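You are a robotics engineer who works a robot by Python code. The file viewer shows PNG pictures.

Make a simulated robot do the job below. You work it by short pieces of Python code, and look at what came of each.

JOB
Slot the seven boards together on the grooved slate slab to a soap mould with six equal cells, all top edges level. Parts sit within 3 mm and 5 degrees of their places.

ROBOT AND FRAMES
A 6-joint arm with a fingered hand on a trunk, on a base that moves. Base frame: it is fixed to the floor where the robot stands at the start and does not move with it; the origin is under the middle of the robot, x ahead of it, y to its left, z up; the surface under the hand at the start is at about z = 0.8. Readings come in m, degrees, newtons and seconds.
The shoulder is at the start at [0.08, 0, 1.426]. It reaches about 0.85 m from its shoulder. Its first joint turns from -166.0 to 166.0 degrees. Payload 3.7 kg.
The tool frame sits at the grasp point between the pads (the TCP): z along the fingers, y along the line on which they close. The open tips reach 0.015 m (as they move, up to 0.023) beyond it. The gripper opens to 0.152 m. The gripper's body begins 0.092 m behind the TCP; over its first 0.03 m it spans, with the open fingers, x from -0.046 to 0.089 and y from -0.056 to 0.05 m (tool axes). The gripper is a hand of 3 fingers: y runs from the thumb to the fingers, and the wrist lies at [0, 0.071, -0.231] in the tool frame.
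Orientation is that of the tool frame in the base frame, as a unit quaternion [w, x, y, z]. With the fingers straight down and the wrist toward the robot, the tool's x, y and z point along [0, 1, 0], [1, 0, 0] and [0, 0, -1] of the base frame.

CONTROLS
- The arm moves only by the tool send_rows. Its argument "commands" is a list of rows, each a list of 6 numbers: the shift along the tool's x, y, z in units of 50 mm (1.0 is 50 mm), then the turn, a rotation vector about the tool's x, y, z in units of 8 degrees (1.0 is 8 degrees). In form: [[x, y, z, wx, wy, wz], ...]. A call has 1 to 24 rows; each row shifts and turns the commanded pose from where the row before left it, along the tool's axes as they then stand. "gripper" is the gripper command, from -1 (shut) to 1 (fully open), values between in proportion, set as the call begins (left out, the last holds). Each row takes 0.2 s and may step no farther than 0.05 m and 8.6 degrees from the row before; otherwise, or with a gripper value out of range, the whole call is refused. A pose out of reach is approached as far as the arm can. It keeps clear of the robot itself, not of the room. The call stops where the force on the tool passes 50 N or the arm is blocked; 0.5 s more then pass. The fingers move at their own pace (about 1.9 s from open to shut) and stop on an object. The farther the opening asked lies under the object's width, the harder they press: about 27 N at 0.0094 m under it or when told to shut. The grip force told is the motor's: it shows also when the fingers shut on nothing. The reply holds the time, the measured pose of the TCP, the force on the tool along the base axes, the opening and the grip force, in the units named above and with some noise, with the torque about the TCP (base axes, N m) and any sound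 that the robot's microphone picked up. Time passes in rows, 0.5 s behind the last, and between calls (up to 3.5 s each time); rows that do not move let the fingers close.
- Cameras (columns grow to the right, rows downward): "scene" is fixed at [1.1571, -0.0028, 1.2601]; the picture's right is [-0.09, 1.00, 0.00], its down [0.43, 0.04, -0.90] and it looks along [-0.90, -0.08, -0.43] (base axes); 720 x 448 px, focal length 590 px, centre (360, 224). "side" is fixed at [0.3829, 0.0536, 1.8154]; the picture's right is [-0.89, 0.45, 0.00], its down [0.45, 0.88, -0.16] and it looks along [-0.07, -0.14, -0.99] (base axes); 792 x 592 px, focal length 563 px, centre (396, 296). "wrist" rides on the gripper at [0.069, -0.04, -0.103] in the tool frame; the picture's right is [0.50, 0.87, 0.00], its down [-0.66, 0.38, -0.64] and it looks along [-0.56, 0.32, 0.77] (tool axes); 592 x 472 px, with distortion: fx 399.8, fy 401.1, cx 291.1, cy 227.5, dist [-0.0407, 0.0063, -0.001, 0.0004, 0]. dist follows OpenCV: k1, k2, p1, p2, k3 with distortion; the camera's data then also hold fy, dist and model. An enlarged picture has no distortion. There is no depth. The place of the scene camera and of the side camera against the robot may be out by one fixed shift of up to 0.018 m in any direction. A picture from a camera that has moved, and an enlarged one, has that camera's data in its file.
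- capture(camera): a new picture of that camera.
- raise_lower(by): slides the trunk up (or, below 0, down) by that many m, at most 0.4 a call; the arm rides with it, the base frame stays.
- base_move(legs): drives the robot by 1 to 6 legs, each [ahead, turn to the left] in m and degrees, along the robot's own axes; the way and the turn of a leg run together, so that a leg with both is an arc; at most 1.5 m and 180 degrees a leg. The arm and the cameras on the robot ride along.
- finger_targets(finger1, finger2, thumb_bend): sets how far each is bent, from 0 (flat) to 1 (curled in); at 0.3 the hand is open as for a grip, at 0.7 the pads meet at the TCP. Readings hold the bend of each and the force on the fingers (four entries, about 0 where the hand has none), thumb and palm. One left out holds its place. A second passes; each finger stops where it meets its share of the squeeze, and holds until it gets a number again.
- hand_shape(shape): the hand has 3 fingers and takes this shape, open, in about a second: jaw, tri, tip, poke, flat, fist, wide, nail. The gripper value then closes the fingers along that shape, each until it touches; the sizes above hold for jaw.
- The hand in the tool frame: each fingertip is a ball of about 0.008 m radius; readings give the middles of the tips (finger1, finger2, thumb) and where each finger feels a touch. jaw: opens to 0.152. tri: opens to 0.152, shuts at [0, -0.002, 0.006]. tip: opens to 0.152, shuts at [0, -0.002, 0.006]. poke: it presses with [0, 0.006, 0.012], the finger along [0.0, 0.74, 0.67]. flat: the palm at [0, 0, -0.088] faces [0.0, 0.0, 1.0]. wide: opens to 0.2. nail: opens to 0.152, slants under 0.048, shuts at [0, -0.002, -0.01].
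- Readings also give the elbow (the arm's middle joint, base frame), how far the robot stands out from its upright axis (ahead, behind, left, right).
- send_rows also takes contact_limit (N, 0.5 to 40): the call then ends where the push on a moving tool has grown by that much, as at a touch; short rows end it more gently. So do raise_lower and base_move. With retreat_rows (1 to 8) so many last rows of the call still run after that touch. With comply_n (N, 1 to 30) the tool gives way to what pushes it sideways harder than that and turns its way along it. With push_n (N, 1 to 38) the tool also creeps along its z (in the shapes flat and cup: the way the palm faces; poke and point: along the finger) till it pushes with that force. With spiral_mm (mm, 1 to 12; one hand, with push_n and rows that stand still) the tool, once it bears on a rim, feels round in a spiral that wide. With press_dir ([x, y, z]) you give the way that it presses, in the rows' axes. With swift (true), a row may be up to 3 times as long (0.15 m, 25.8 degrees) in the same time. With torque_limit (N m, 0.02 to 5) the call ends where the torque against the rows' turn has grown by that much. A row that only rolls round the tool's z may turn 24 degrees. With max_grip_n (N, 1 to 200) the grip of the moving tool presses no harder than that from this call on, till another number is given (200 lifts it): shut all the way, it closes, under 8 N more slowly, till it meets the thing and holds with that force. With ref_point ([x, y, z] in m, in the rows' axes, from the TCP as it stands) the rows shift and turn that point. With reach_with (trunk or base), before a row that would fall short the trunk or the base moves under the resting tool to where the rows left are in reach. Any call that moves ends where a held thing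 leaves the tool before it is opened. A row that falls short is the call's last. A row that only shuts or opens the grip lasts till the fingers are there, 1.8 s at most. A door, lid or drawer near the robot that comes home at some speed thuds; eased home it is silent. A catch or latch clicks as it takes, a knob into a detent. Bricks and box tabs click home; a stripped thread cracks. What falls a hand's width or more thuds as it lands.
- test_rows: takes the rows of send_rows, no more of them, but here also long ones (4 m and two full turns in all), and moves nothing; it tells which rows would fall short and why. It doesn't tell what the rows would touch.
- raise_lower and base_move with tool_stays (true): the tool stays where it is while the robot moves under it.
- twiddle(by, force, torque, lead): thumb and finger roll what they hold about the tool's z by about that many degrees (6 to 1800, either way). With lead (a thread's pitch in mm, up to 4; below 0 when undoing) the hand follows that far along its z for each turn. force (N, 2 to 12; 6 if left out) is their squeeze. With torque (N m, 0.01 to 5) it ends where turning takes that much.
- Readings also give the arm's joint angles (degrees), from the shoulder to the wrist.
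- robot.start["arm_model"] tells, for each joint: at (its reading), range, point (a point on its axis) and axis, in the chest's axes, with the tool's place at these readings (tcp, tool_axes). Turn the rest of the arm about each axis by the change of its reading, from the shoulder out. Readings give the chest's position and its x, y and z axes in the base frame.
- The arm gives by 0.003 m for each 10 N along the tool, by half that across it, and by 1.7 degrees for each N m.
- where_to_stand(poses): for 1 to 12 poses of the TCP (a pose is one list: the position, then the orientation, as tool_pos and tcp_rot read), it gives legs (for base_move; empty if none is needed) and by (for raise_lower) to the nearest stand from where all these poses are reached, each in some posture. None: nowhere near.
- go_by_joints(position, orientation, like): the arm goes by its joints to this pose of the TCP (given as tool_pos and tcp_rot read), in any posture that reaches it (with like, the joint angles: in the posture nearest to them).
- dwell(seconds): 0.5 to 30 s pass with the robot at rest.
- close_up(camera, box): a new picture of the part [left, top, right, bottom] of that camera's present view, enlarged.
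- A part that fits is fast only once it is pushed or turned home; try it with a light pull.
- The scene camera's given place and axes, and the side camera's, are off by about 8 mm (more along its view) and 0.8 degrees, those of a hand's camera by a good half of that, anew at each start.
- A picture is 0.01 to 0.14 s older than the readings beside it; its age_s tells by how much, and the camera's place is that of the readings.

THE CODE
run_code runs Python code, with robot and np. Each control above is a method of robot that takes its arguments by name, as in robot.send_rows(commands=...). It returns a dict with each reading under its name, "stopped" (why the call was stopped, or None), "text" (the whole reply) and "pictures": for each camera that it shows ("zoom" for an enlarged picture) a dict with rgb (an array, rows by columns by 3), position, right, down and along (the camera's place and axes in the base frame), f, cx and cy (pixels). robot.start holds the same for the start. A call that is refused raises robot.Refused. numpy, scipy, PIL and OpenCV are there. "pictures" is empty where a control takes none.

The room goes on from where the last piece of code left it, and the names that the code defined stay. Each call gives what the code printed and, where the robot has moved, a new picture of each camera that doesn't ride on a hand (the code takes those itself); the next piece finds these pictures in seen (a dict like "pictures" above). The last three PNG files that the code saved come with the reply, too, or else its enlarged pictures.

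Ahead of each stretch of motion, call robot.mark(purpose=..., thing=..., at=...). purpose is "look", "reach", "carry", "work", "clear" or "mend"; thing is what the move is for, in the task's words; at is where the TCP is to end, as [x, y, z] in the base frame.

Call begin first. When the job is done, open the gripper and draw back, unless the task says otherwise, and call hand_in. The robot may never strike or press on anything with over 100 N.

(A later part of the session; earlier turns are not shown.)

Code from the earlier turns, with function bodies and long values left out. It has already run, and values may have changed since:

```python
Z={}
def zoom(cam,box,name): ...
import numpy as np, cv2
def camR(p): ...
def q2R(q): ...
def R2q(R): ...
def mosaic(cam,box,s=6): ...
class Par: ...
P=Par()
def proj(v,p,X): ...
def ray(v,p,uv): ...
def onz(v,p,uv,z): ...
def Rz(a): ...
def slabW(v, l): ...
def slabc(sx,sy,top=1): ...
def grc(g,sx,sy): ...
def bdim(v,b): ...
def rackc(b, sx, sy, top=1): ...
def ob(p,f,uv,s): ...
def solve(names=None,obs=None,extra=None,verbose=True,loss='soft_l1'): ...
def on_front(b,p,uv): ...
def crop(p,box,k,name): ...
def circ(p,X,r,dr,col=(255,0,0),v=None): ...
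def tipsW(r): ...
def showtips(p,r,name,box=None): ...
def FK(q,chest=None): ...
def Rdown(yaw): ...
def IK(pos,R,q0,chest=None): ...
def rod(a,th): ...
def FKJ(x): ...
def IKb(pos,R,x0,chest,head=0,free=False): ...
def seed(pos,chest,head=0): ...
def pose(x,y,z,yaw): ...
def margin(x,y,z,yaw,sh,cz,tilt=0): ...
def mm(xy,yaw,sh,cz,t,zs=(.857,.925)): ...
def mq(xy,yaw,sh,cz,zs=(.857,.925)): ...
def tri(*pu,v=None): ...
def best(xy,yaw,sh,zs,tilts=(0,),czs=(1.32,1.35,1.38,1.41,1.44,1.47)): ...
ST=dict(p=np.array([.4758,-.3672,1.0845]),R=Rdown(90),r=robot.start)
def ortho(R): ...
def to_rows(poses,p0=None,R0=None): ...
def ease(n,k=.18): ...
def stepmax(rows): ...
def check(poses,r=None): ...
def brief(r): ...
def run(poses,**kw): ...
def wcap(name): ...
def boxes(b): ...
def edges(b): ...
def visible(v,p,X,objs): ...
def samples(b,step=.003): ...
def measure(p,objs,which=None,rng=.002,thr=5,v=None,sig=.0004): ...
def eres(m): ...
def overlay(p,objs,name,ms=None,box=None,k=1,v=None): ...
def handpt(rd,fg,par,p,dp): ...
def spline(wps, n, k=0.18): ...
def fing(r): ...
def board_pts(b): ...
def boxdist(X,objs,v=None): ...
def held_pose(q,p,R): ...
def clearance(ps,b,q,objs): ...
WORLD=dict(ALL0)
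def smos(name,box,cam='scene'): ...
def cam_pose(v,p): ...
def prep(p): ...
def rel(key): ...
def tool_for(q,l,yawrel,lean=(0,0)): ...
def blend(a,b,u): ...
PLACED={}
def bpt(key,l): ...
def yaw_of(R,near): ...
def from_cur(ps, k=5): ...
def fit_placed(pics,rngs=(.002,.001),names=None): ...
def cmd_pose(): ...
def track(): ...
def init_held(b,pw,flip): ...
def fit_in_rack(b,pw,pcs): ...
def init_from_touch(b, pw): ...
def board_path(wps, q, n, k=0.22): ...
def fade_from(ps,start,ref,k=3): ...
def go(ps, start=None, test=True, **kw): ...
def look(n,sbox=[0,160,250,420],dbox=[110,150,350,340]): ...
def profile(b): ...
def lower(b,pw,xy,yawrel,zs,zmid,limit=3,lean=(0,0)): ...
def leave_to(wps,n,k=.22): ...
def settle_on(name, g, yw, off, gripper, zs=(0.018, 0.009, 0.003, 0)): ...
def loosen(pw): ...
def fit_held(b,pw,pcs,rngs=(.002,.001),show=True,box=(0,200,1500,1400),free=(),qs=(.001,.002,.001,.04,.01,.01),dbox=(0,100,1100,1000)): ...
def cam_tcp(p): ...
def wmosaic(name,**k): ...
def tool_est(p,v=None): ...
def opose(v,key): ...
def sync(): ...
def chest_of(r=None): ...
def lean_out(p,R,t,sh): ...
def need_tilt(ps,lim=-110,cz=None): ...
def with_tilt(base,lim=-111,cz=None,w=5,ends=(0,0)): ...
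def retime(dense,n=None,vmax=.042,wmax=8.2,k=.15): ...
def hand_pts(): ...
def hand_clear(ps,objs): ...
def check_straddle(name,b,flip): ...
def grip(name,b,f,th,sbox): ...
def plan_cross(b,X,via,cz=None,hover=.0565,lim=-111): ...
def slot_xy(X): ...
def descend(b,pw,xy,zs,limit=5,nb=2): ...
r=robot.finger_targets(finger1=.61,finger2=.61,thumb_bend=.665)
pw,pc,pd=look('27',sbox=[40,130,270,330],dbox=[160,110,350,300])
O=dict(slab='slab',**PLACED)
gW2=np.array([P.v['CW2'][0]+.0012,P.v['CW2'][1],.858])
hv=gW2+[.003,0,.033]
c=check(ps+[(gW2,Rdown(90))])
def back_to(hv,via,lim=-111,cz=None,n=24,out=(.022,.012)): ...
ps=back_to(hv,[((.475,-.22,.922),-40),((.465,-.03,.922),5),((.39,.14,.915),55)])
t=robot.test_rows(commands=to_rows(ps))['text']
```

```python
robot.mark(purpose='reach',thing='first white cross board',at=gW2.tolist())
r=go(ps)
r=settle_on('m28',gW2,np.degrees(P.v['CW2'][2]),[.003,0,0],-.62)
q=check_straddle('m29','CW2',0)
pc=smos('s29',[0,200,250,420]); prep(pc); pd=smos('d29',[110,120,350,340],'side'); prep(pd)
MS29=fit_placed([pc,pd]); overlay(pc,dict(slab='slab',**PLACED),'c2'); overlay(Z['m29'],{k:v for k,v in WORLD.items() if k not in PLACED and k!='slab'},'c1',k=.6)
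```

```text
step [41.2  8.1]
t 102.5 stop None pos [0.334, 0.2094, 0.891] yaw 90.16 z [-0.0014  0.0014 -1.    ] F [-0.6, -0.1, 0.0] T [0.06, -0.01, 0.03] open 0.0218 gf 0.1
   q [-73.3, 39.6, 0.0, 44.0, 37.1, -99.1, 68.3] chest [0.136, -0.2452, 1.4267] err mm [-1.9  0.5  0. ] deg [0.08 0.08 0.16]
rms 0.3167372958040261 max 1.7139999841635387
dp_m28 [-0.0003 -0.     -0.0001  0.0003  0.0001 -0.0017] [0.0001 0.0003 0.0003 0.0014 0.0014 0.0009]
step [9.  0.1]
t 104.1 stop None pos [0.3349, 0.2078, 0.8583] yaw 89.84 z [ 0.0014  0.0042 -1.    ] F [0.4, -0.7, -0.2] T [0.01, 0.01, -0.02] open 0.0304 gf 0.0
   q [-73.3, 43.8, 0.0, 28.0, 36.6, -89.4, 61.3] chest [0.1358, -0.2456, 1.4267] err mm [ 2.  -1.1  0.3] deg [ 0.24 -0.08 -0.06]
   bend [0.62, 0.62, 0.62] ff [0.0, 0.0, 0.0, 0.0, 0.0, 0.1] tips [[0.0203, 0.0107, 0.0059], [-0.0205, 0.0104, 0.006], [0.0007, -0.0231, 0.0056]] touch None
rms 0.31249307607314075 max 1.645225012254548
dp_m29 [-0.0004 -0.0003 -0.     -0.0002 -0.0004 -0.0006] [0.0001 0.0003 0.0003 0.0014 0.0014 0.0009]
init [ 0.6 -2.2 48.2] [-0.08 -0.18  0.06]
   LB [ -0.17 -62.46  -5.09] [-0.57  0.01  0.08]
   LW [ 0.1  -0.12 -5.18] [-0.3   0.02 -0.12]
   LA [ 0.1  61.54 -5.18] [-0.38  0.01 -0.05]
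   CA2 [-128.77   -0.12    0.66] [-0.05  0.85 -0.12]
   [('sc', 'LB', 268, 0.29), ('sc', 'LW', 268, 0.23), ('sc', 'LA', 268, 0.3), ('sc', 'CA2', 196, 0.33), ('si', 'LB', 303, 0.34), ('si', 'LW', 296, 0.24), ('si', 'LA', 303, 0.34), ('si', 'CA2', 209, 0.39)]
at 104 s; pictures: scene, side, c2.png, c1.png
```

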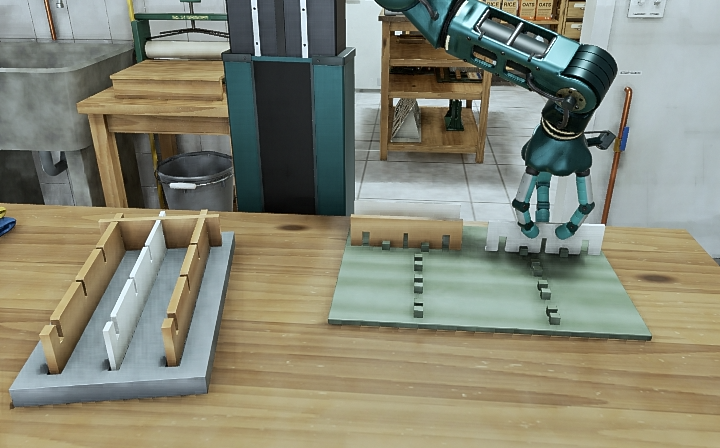

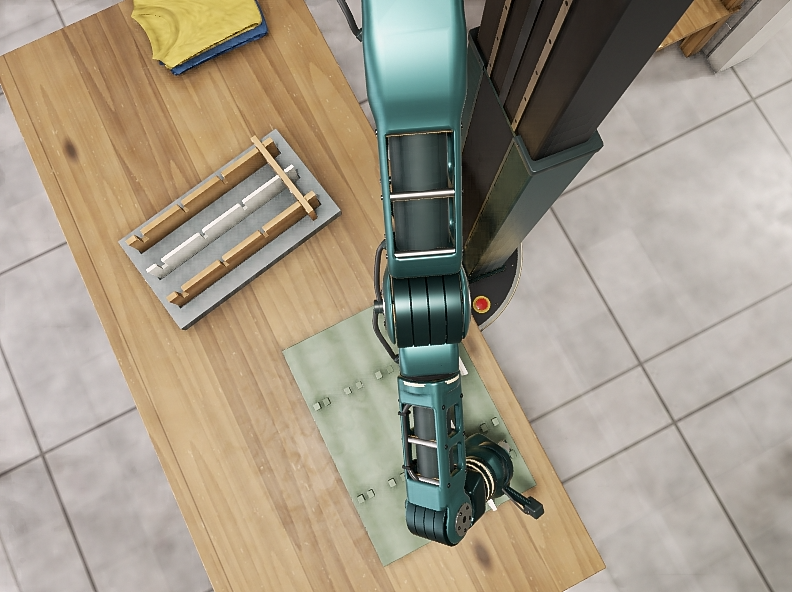

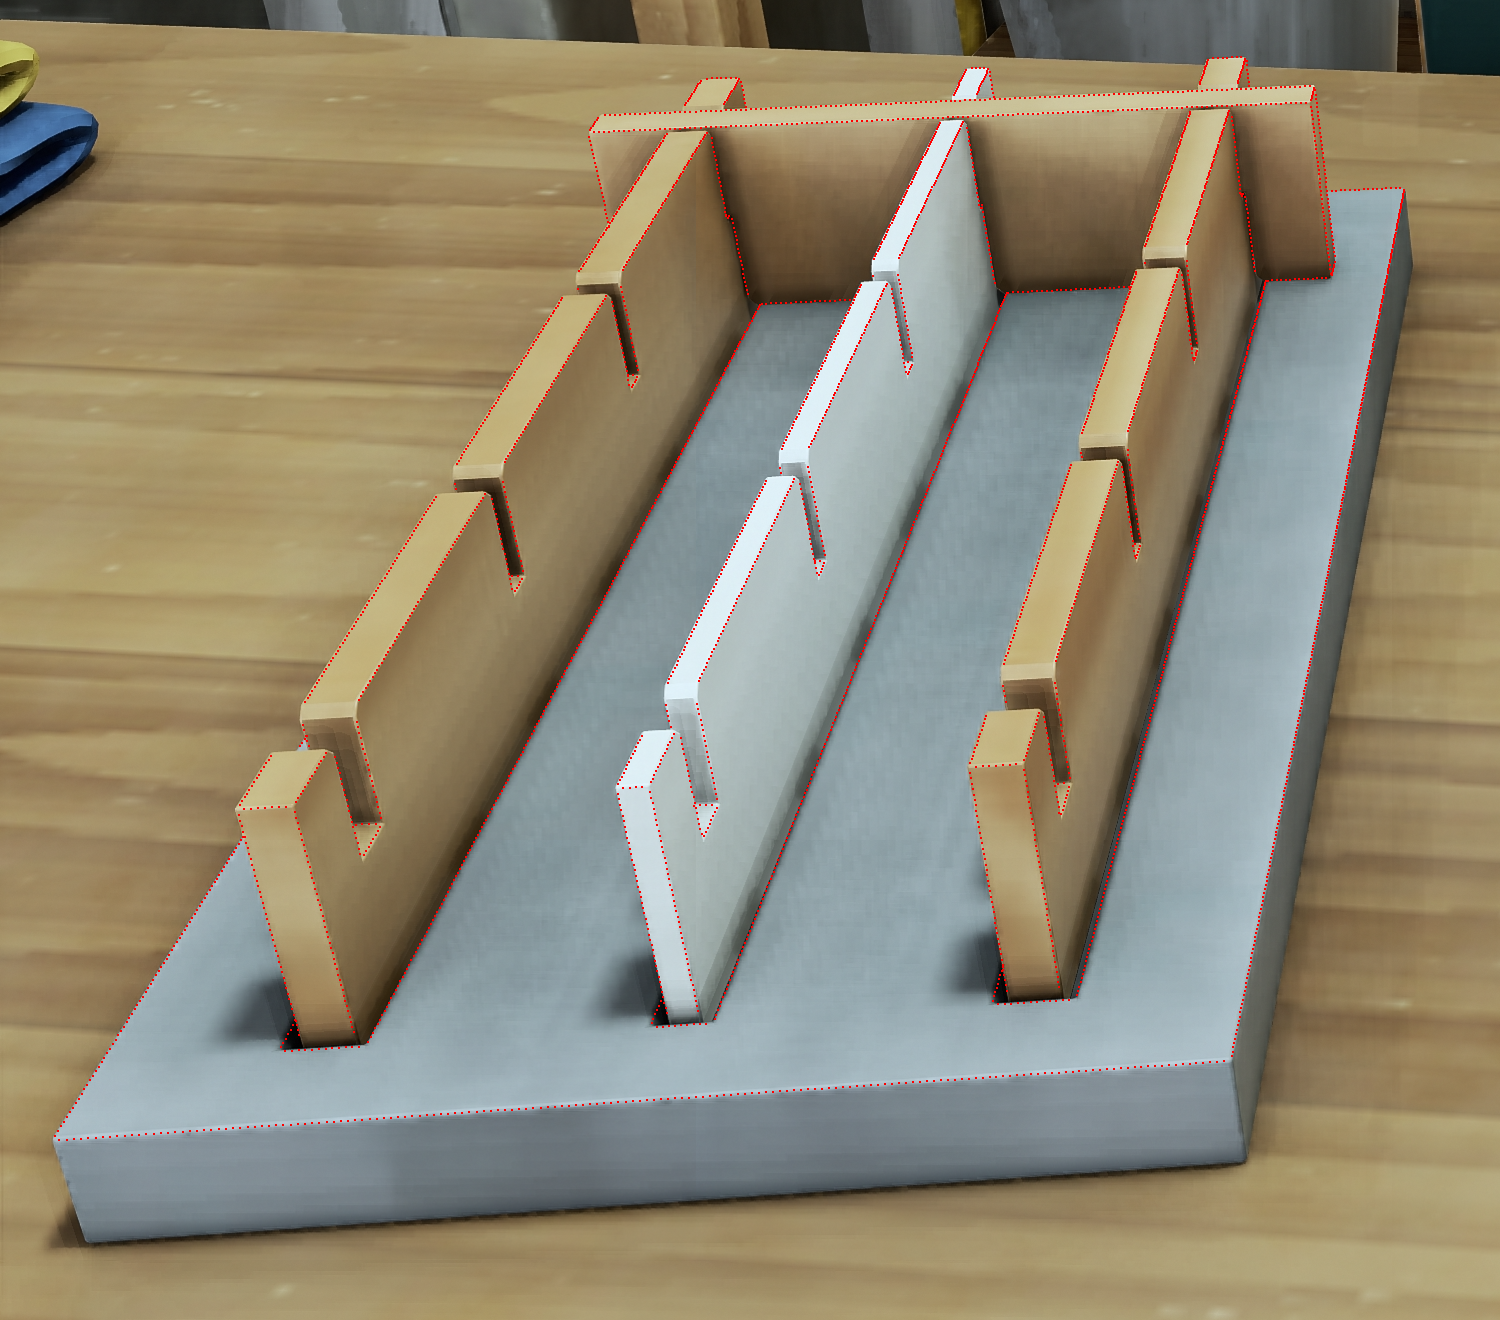

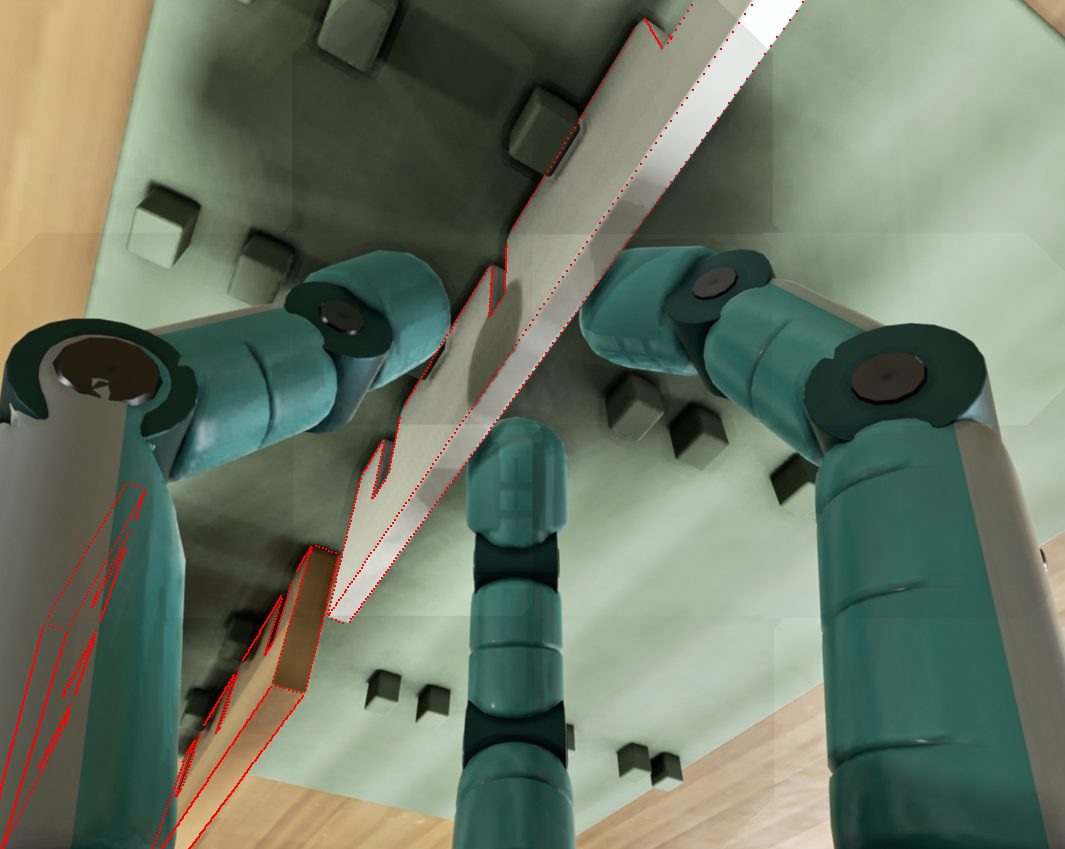

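```python
FLIP=0; pw=grip('30','CW2',.68,.73,[470,170,620,280])
```

```text
t 105.4 stop None pos [0.3348, 0.2075, 0.8587] yaw 89.84 z [-0.0014  0.0042 -1.    ] F [0.0, 0.0, 0.6] T [-0.02, -0.02, 0.02] open 0.0069 gf 15.5
   q [-73.3, 43.8, 0.0, 28.1, 36.6, -89.5, 61.3] chest [0.1359, -0.2458, 1.426] err mm [ 1.9 -1.4  0.7] deg [ 0.24  0.08 -0.06]
   bend [0.66, 0.66, 0.7] ff [7.5, 7.6, 0.0, 0.0, 15.4, 0.0] tips [[0.0129, 0.0082, 0.0082], [-0.0127, 0.0078, 0.007], [0.0007, -0.0095, 0.0071]] touch [[0.0129, 0.0013, 0.0069], [-0.0129, 0.0023, 0.007], [-0.0006, -0.004, 0.0063]]
init [ 0.5 -2.4 48.6] [-0.13 -0.16  0.1 ]
lean from touch 1.7673161613853603
held [ 0.9 -2.5 48.6] [ 1.92 -0.2  -0.05] dp [-0.4 -0.3 -0.  -0.2 -0.3 -0.5]
at 105 s; pictures: scene, side, c1.png, c2.png
```

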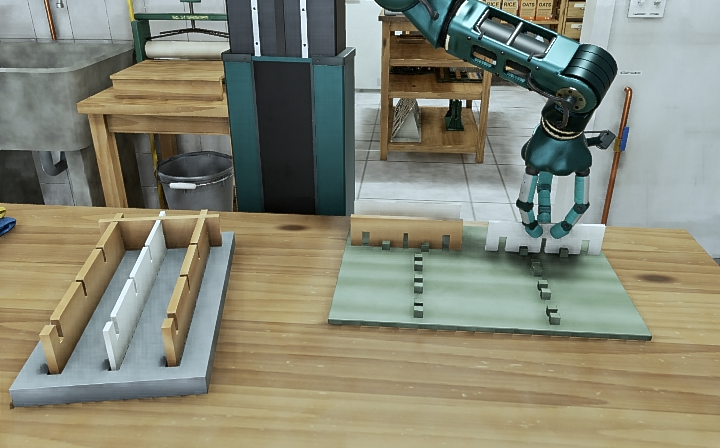

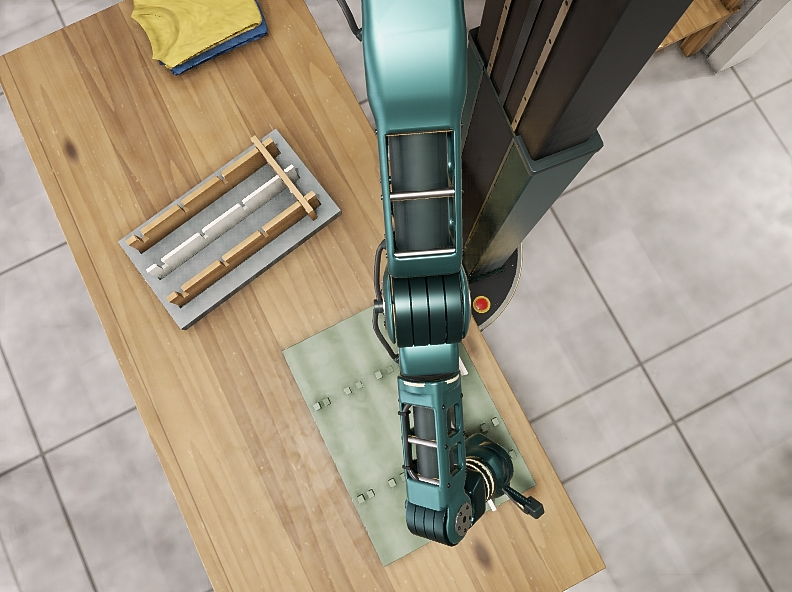

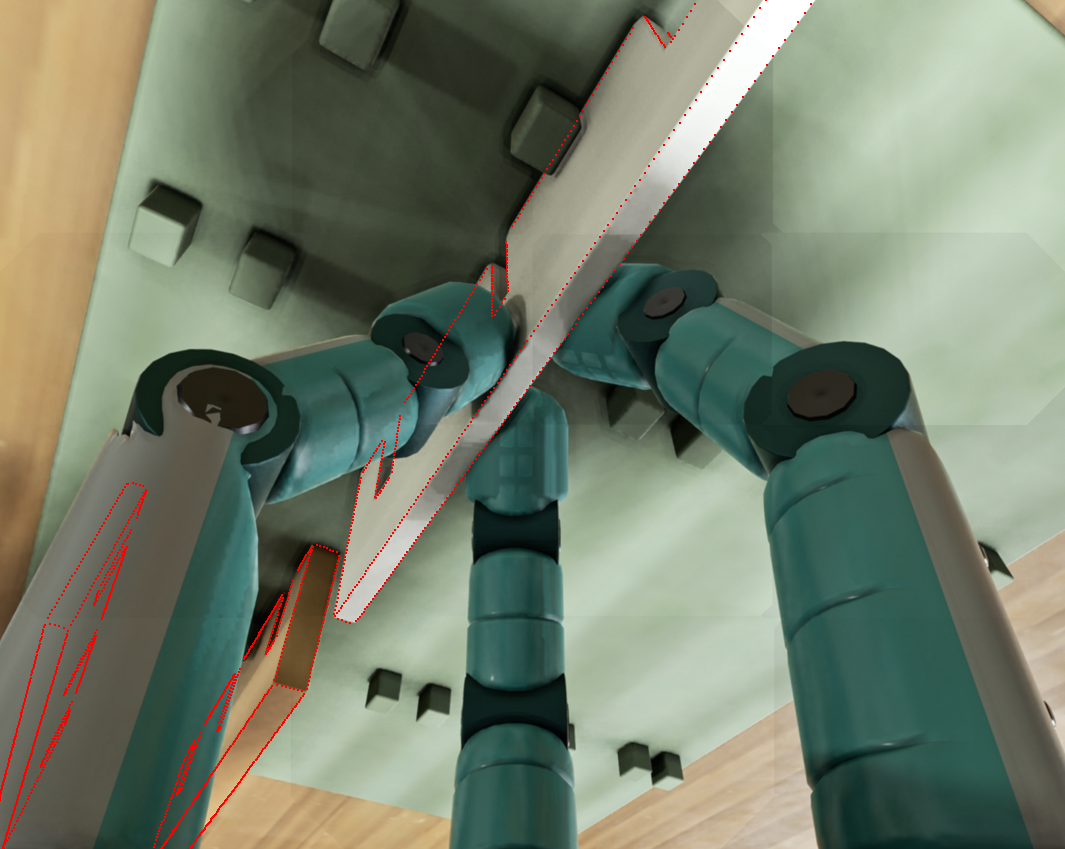

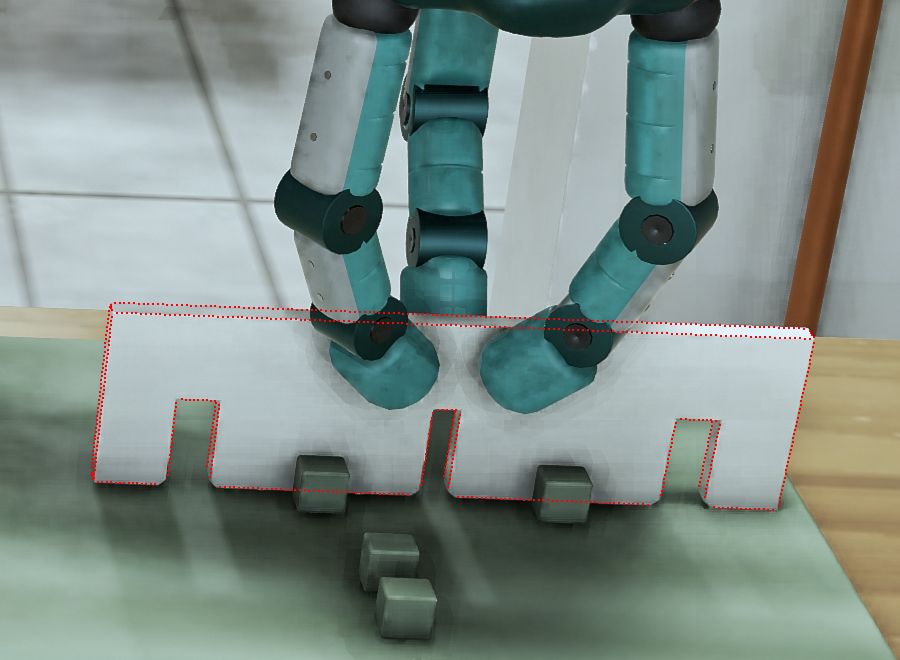

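```python
def carry_cross(b,X,via,thing,lim=-112,liftz=.058,ends=(3,3)):
    WORLD.pop(b,None); dense,q=plan_cross(b,X,via)
    T,Q,sh=need_tilt(dense,lim); print('tilt needed',T.max(),'q range',np.round(Q.min(0)),np.round(Q.max(0)))
    if T.max()>0: dense,S=with_tilt(dense,lim,ends=ends); print(np.round(S[::2]))
    i0=next(i for i,a in enumerate(dense) if a[0][2]>ST['p'][2]+liftz)
    A=retime(dense[:i0+1],n=5,k=.3); keep=(ST['p'],ST['R']); ST['p'],ST['R']=A[-1]; B=retime(dense[i0+1:],n=24,k=.12); sB=stepmax(to_rows(B)); ST['p'],ST['R']=keep
    cl=clearance(A+B,b,q,WORLD); print(stepmax(to_rows(A)),sB,cl)
    t=robot.test_rows(commands=to_rows(([A[1],A[3],A[-1]]+B[:-2:2]+B[-2:])))['text']; print(t.split('\n')[0])
    return A,B,t.startswith('every') and min(cl)>=5 and sB[1]<8.6
def do_carry(A,B,thing):
    robot.mark(purpose='carry',thing=thing,at=(B[-1][0]-[0,0,.038]).tolist())
    r=go(A); assert r['stopped'] is None and r['gripper_force']>8; fing(r)
    r=go(B); fing(r)
A,B,ok=carry_cross('CW2',-.042,lambda f0,G:[((.385,.14,.89),50),((.46,-.02,.897),5),((.49,-.2,.897),-40)],'')
if ok:
    do_carry(A,B,'first white cross board to the second row of slots')
    pw,pc,pd=look('31',sbox=[30,140,260,340],dbox=[140,110,350,310]); MS31=fit_held('CW2',pw,[pc,pd],box=None,dbox=None,qs=(.002,.002,.001,.04,.02,.01))
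```

```text
tilt needed 0.0 q range [ -74.  -10.   36.   22. -105.   65.] [ 21.  41. 128.  39. -84. 146.]
(np.float64(15.62533301754617), np.float64(1.4335680816809917)) (np.float64(33.13179976020296), np.float64(7.708400038426006)) [37, 37, 37, 36, 36, 36, 33, 30, 28, 29, 30, 32, 34, 38, 43, 49, 54, 60, 66, 74, 78, 41, 23, 22, 22, 21, 20, 14, 6]
every row is in reach
step [15.6  1.4]
t 106.9 stop None pos [0.3333, 0.2056, 0.9182] yaw 87.16 z [ 0.0354  0.0005 -0.9994] F [-0.1, 0.4, -0.2] T [-0.03, 0.05, -0.02] open 0.0064 gf 18.4
   q [-74.0, 35.8, 0.0, 57.5, 36.9, -104.1, 76.8] chest [0.136, -0.2458, 1.426] err mm [-0.5  0.5  2.2] deg [-0.08 -0.1   0.12]
   bend [0.66, 0.66, 0.7] ff [9.1, 9.5, 0.1, 0.0, 18.7, 0.1] tips [[0.0129, 0.0082, 0.0082], [-0.0127, 0.0078, 0.007], [0.0005, -0.0092, 0.0058]] touch [[0.0128, 0.0016, 0.0074], [-0.0131, 0.0022, 0.0067], [0.0007, -0.0045, 0.0073]]
step [33.1  7.7]
t 112.3 stop None pos [0.4801, -0.3444, 0.9296] yaw -79.12 z [-0.0342 -0.0132 -0.9993] F [-0.4, 0.9, -0.7] T [0.01, 0.0, 0.0] open 0.006 gf 19.1
   q [20.8, -10.0, 0.0, 124.8, 21.9, -83.4, 146.0] chest [0.1362, -0.246, 1.426] err mm [0.4 1.9 0.4] deg [-0.19  0.12 -0.03]
   bend [0.66, 0.66, 0.7] ff [9.2, 9.6, 0.0, 0.0, 18.9, 0.1] tips [[0.0133, 0.0079, 0.0071], [-0.0127, 0.008, 0.0071], [0.0005, -0.0092, 0.0058]] touch [[0.0131, 0.0024, 0.0067], [-0.0133, 0.002, 0.0068], [0.0, -0.0035, 0.0065]]
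CW2 rel slab [-41.26   0.62  56.41] [-0.25 -0.75 -0.21] held [ 1.2 -2.8 48.6] [2.62 0.02 0.29] dp [ 1.3 -0.8 -0.   2.  -2.9  1.5]
   [('wr', 'slab', 105, 0.27), ('wr', 'LB', 60, 0.36), ('wr', 'LW', 85, 0.21), ('wr', 'LA', 85, 0.21), ('wr', 'CA2', 128, 0.36), ('wr', 'CW2', 138, 0.19), ('sc', 'CW2', 164, 0.22), ('si', 'CW2', 113, 0.28)]
at 112 s; pictures: scene, side, c1.png, c2.png, c3.png
```

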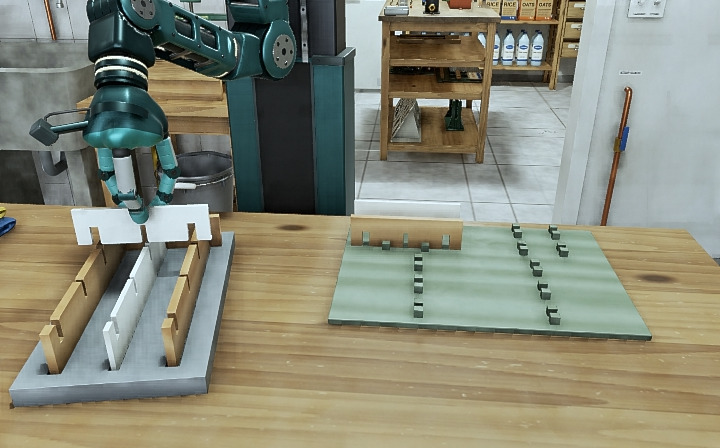

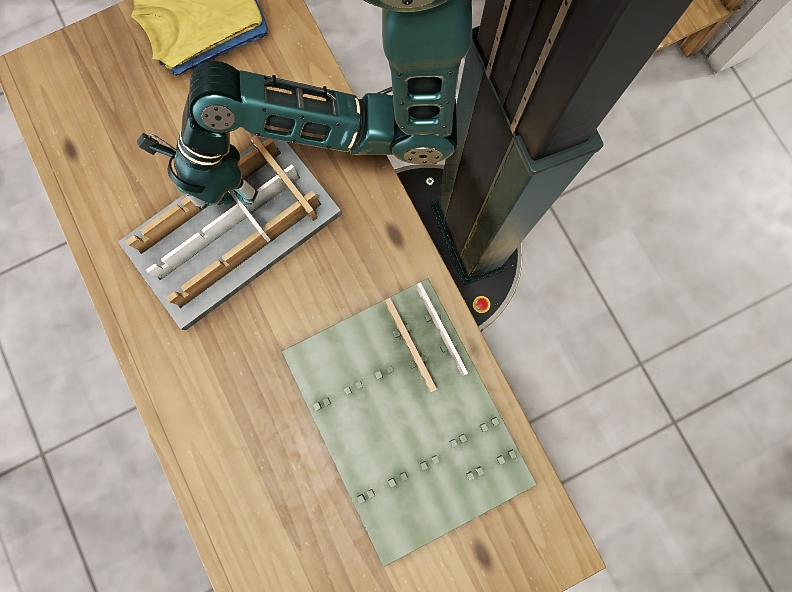

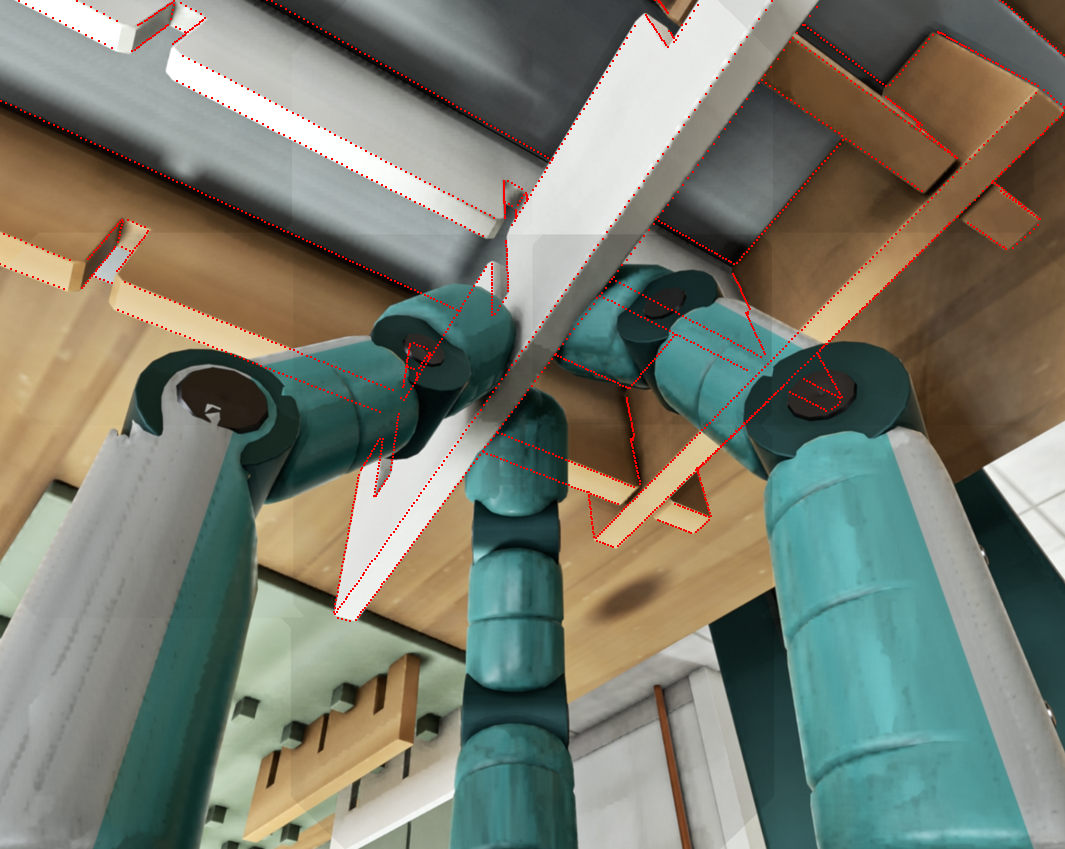

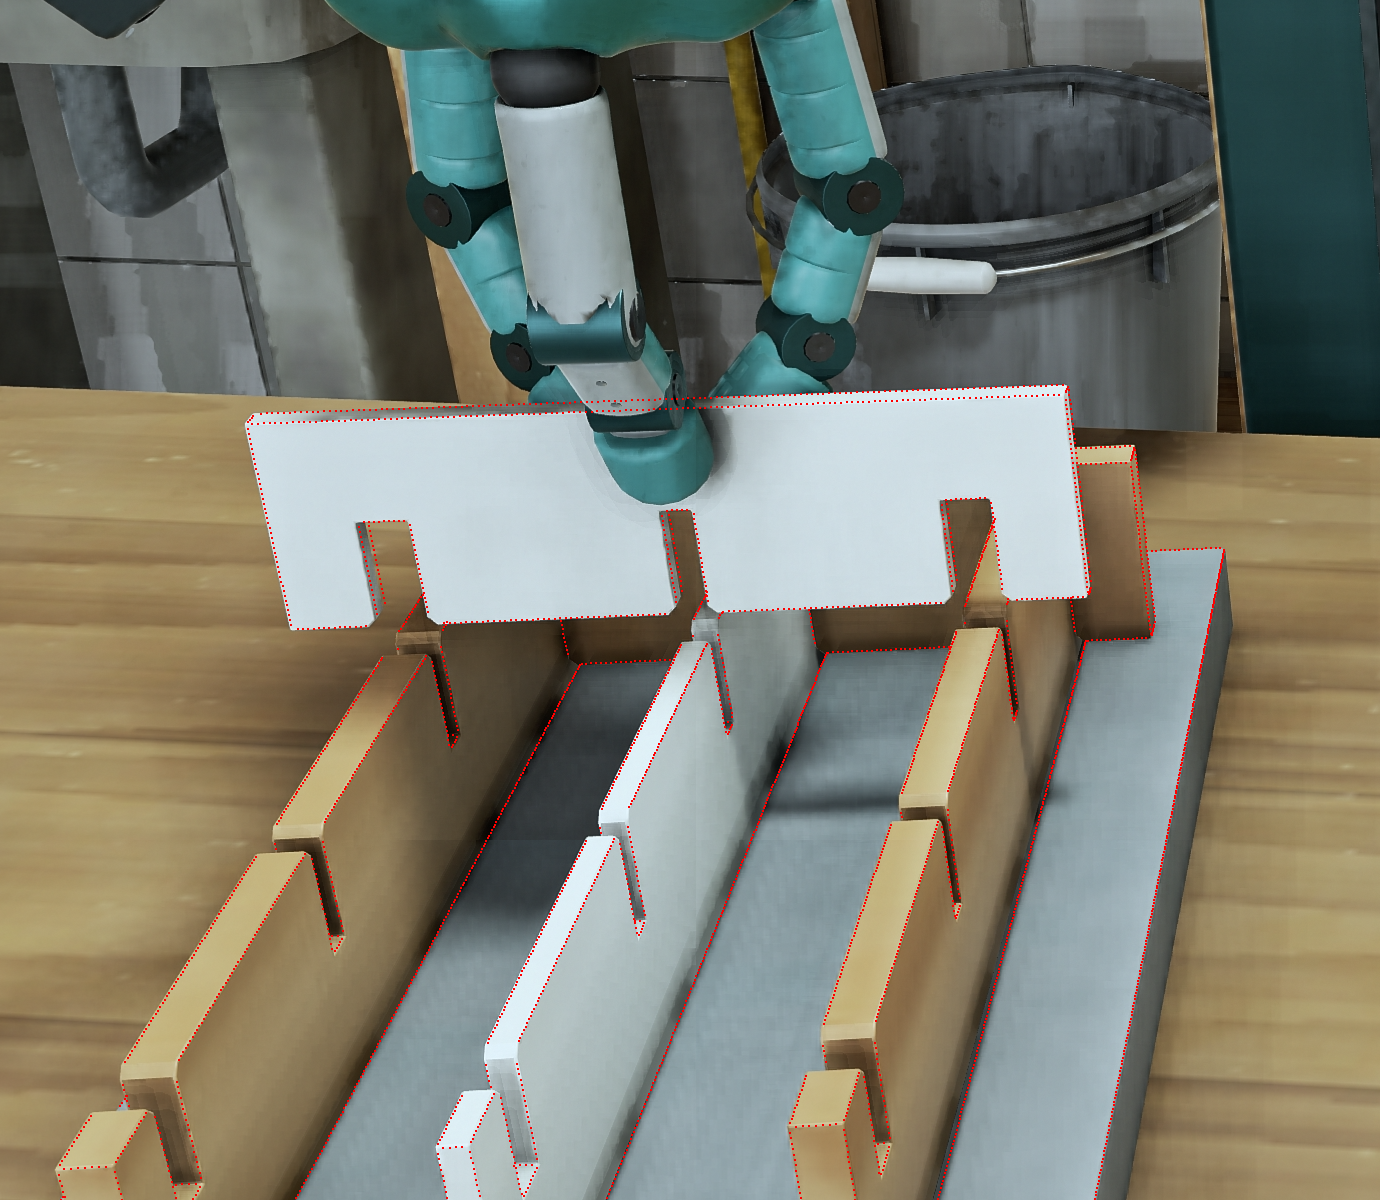

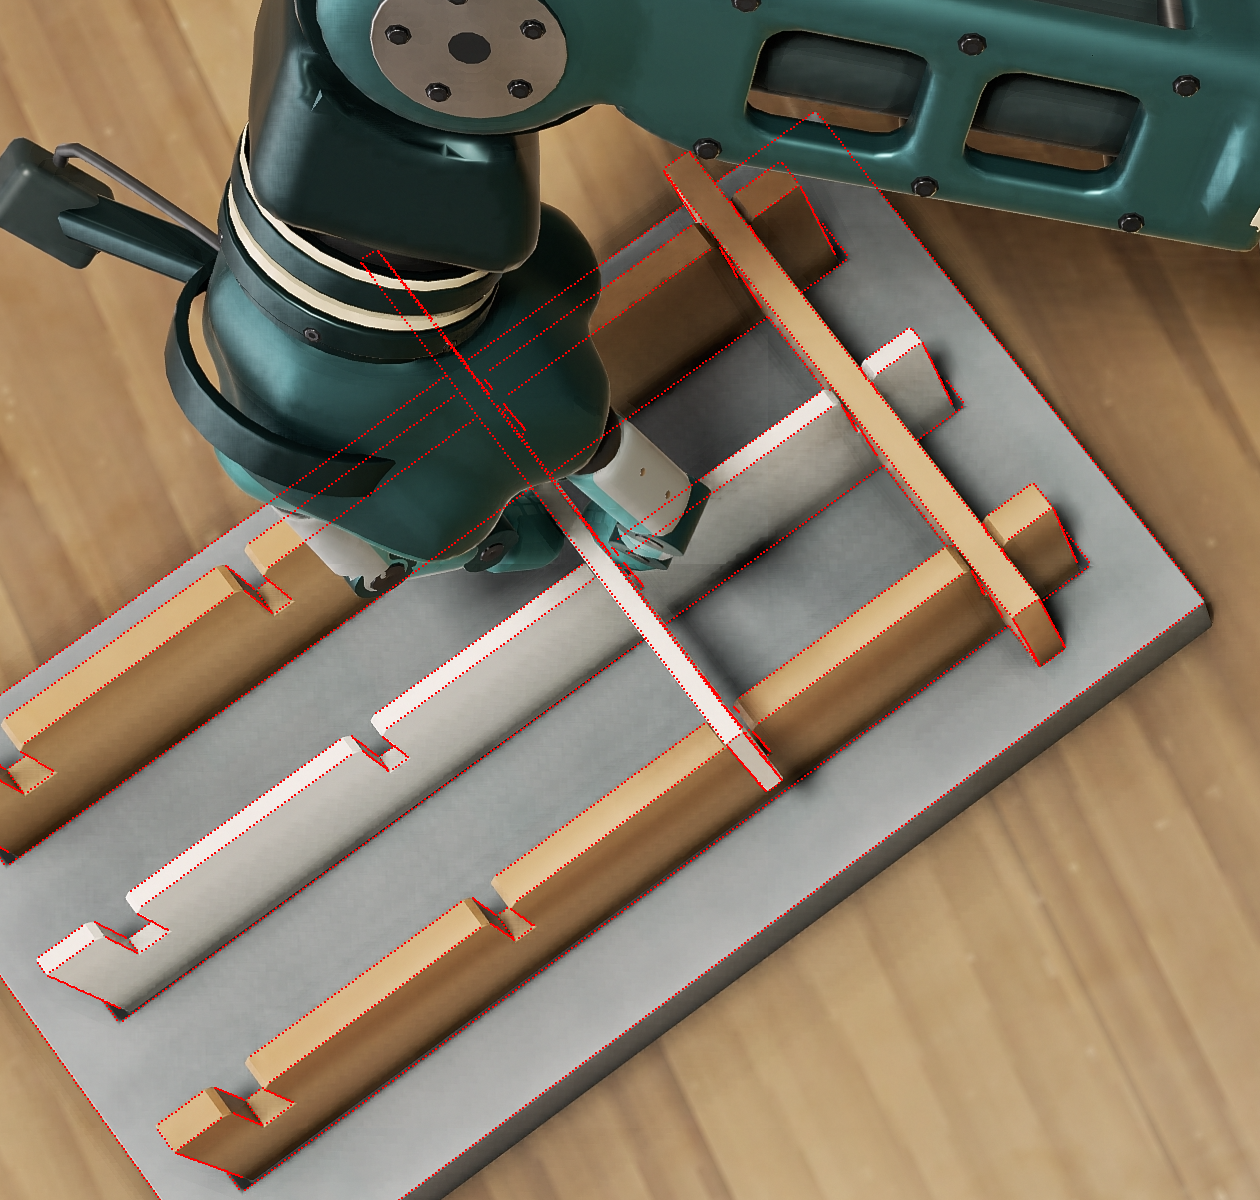

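```python
xy=slot_xy(-.042); SB=dict(sbox=[30,140,260,340],dbox=[140,110,350,310]); QS=(.0005,.0005,.0005,.01,.005,.005)
def aligned(b,pw,xy,tol=1.3):
    t,a=rel(('held','h'+b,pw)); return abs(t[0]-xy[0]*1000)<tol and abs(t[1]-xy[1]*1000)<tol and np.abs(a).max()<1.2
r=descend('CW2',pw,xy,(.055,.052,.047,.042,.037,.032,.0285))
pw,pc,pd=look('32',**SB); fit_held('CW2',pw,[pc,pd],box=None,dbox=None,qs=QS)
if r['stopped'] is None and aligned('CW2',pw,xy):
    r=descend('CW2',pw,xy,(.0275,.0255,.023,.0205,.019,.018),limit=4)
    pw,pc,pd=look('33',**SB); fit_held('CW2',pw,[pc,pd],box=(150,300,1250,950),dbox=(400,300,1100,900),qs=QS)
```

```text
slots [[-42.17, -0.12], [-41.88, 0.18], [-41.89, -0.16]]
t 114.0 stop None pos [0.4809, -0.3454, 0.9032] yaw -78.88 z [-0.0435 -0.0057 -0.999 ] F [-0.5, -0.1, -0.9] T [0.03, -0.03, 0.01] open 0.006 gf 18.6
   q [21.0, -10.6, 0.0, 119.3, 22.4, -78.5, 143.8] chest [0.136, -0.2459, 1.4259] err mm [1.  0.7 2. ] deg [ 0.15 -0.08 -0.13]
   bend [0.66, 0.66, 0.7] ff [9.3, 9.5, 0.0, 0.0, 18.9, 0.1] tips [[0.0133, 0.0079, 0.0071], [-0.0127, 0.008, 0.0071], [0.0005, -0.0092, 0.0058]] touch [[0.0128, 0.002, 0.007], [-0.0128, 0.0022, 0.0066], [0.0006, -0.0037, 0.0071]]
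CW2 rel slab [-41.99  -0.9   28.88] [ 0.17 -0.06 -0.49] held [ 0.5 -2.9 48. ] [ 2.55 -0.27  0.42] dp [ 0.4  0.6 -0.6 -3.1  0.1 -3.3]
   [('wr', 'slab', 74, 0.27), ('wr', 'LB', 14, 0.21), ('wr', 'LW', 29, 0.35), ('wr', 'LA', 34, 0.36), ('wr', 'CA2', 94, 0.21), ('wr', 'CW2', 110, 0.24), ('sc', 'CW2', 157, 0.18), ('si', 'CW2', 105, 0.32)]
t 115.6 stop None pos [0.4794, -0.3462, 0.8901] yaw -78.56 z [-0.0419 -0.007  -0.9991] F [-0.3, -1.1, -0.2] T [-0.01, -0.02, 0.0] open 0.006 gf 19.9
   q [21.1, -11.0, 0.0, 117.2, 22.9, -76.3, 142.3] chest [0.136, -0.246, 1.426] err mm [-0.5  0.4 -0.1] deg [ 0.36 -0.04  0.06]
   bend [0.66, 0.66, 0.7] ff [10.1, 9.2, 0.0, 0.1, 19.9, 0.1] tips [[0.0133, 0.0079, 0.0071], [-0.0127, 0.008, 0.0071], [0.0005, -0.0092, 0.0058]] touch [[0.0135, 0.0015, 0.0068], [-0.0132, 0.0014, 0.0067], [0.0004, -0.0043, 0.0076]]
CW2 rel slab [-41.45   0.66  17.93] [-0.36 -0.38  0.26] held [ 1.4 -3.1 48.4] [2.78 0.34 0.38] dp [-0.4 -0.1 -0.  -2.4 -1.8  2.7]
   [('wr', 'slab', 68, 0.55), ('wr', 'LB', 57, 0.38), ('wr', 'LW', 78, 0.17), ('wr', 'LA', 80, 0.21), ('wr', 'CA2', 97, 0.25), ('wr', 'CW2', 120, 0.18), ('sc', 'CW2', 164, 0.15), ('si', 'CW2', 126, 0.23)]
at 116 s; pictures: scene, side, c1.png, c2.png, c3.png
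```

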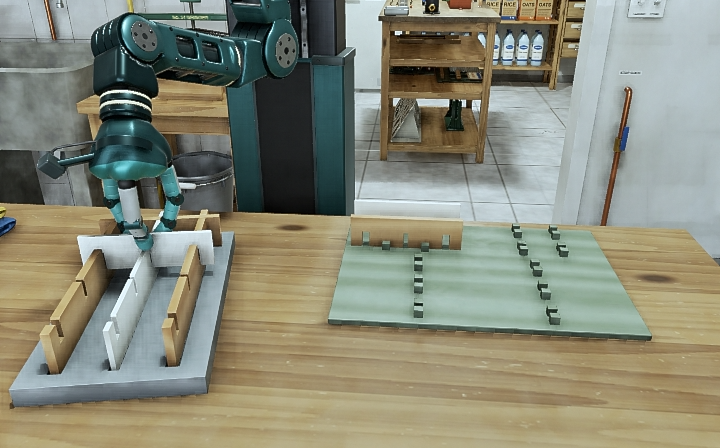

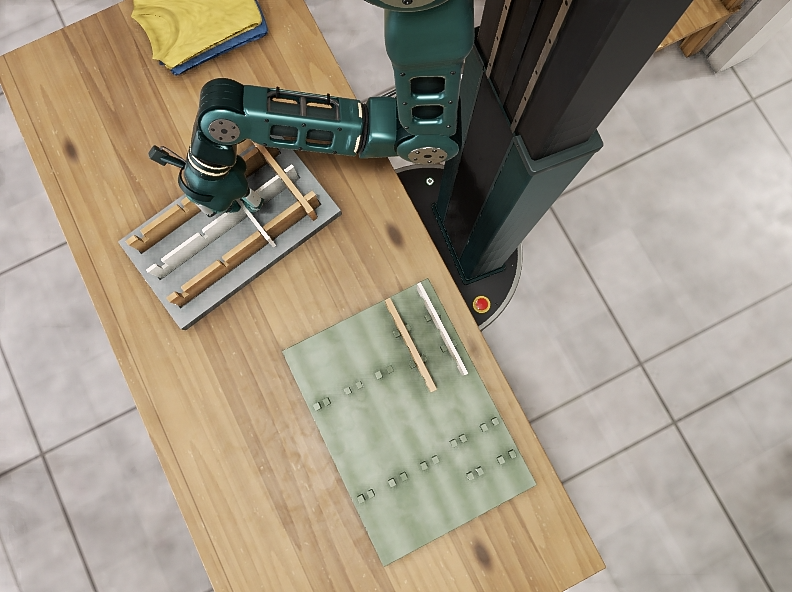

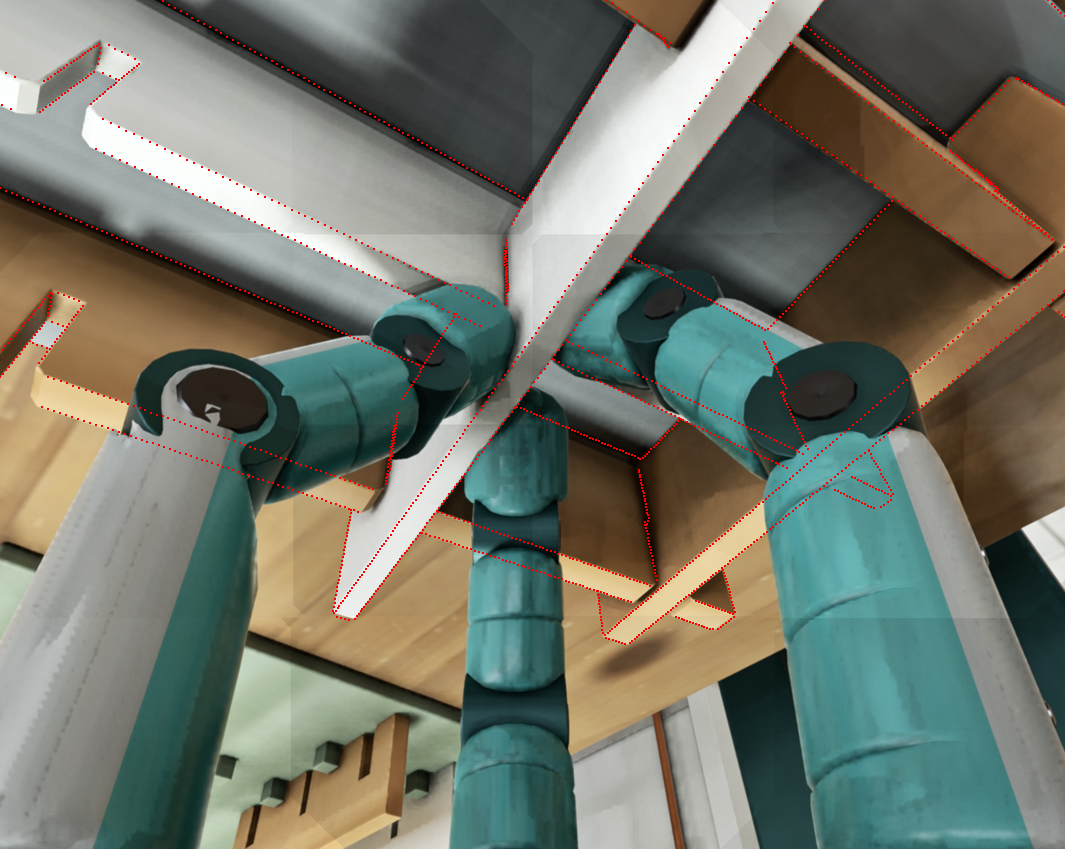

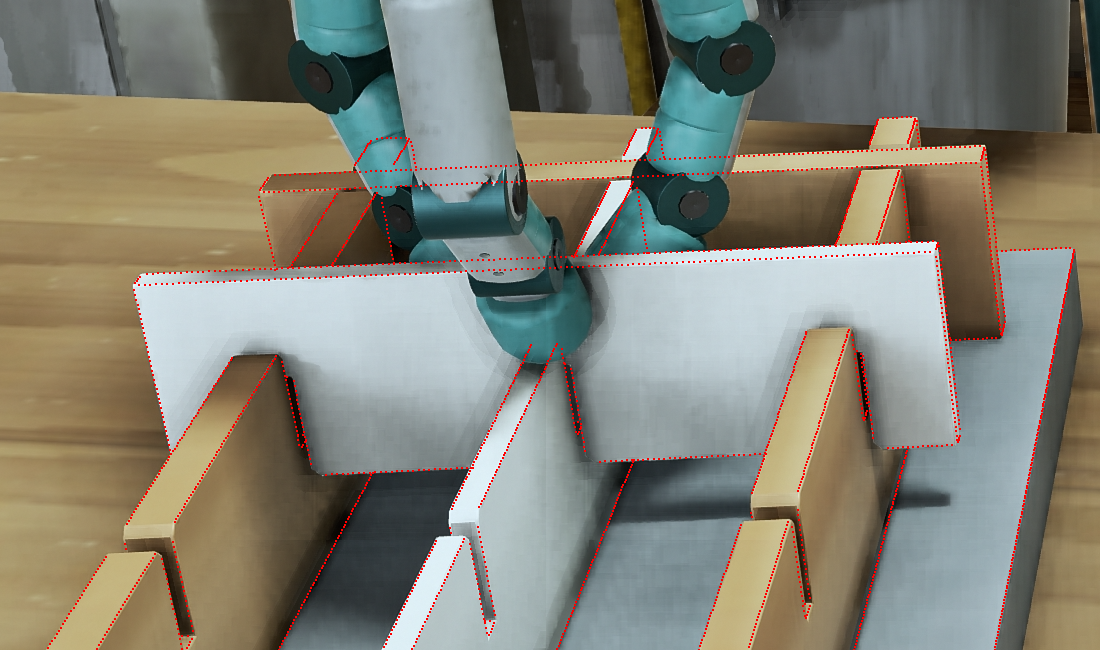

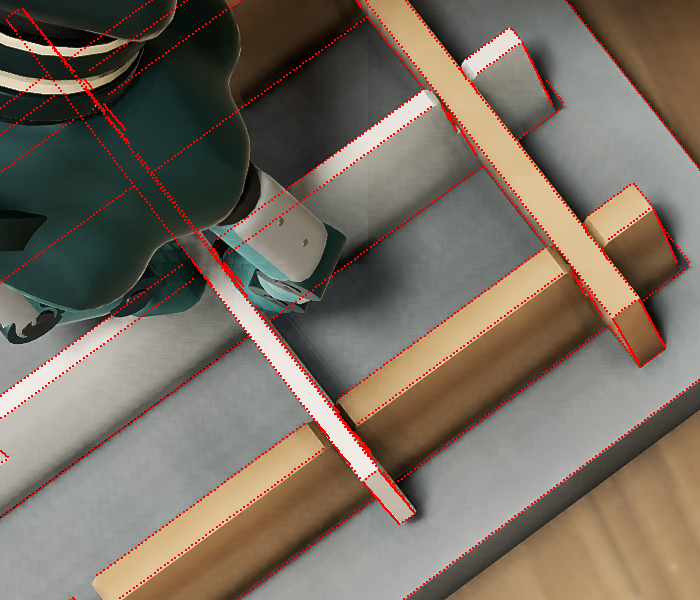

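```python
def let_slide(b,X,name,thing,f,th,SB,box=None):
    robot.mark(purpose='clear',thing=thing,at=ST['p'].tolist())
    r=robot.finger_targets(finger1=f,finger2=f,thumb_bend=th); ST['r']=r; brief(r); fing(r)
    P.add('p'+b,[X,0,.0007,0,0,-np.pi/2],[.002,.002,.003,.05,.05,.02]); PLACED[b]='p'+b; WORLD[b]='p'+b
    pw,pc,pd=look(name,**SB); fit_placed([pc,pd],names=[b]); O=dict(slab='slab',**PLACED); overlay(pc,O,'c2',box=box); overlay(pw,O,'c1',k=.6)
let_slide('CW2',-.042,'34','first white cross board',.635,.67,SB,box=(150,300,1250,950))
ch,head=chest_of()
for b in('CW1','CA1'):
    for cz in(1.426,1.46,1.476):
        o=[]
        for z in(.858,.875,.892,.92):
            q,e,_=IKb((P.v[b][0]+.002,P.v[b][1],z),Rdown(90),[-70,10,90,40,-110,70],np.r_[ch[:2],cz],head,free=True); o.append(np.round(q).astype(int).tolist())
        print(b,cz,o)
```

```text
t 116.9 stop None pos [0.4796, -0.3461, 0.8903] yaw -78.56 z [-0.0419 -0.007  -0.9991] F [-0.6, 0.6, 0.6] T [0.0, 0.01, 0.02] open 0.0158 gf 0.1
   q [21.1, -11.0, 0.0, 117.2, 22.9, -76.3, 142.3] chest [0.136, -0.2459, 1.426] err mm [-0.3  0.5  0.1] deg [ 0.36 -0.04  0.06]
   bend [0.63, 0.63, 0.67] ff [0.0, 0.1, 0.1, 0.0, 0.0, 0.0] tips [[0.0187, 0.0105, 0.0063], [-0.019, 0.0116, 0.0057], [0.0004, -0.0143, 0.0063]] touch None
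   CW2 [-41.62   0.18   0.98] [-0.25 -0.14  0.12]
   [('sc', 'CW2', 183, 0.24), ('si', 'CW2', 110, 0.33)]
CW1 1.426 [[-69, -3, 101, 39, -114, 74], [-69, -2, 105, 40, -117, 77], [-69, -2, 108, 41, -119, 80], [-69, -1, 113, 44, -124, 85]]
CW1 1.46 [[-69, -2, 94, 37, -108, 70], [-69, -3, 98, 38, -111, 72], [-69, -3, 101, 39, -114, 74], [-69, -2, 107, 41, -118, 79]]
CW1 1.476 [[-69, -2, 90, 36, -105, 67], [-69, -2, 94, 37, -108, 70], [-69, -3, 98, 38, -111, 72], [-69, -2, 104, 40, -116, 76]]
CA1 1.426 [[-59, 3, 95, 36, -119, 65], [-59, 3, 99, 37, -122, 68], [-59, 3, 102, 39, -125, 71], [-59, 4, 107, 42, -130, 75]]
CA1 1.46 [[-59, 3, 87, 34, -113, 61], [-59, 3, 91, 35, -116, 63], [-59, 3, 95, 36, -119, 65], [-59, 3, 101, 38, -124, 70]]
CA1 1.476 [[-59, 4, 83, 33, -110, 58], [-59, 3, 88, 34, -113, 61], [-59, 3, 92, 35, -116, 63], [-59, 3, 98, 37, -121, 67]]
at 117 s; pictures: scene, side, c2.png, c1.png
```

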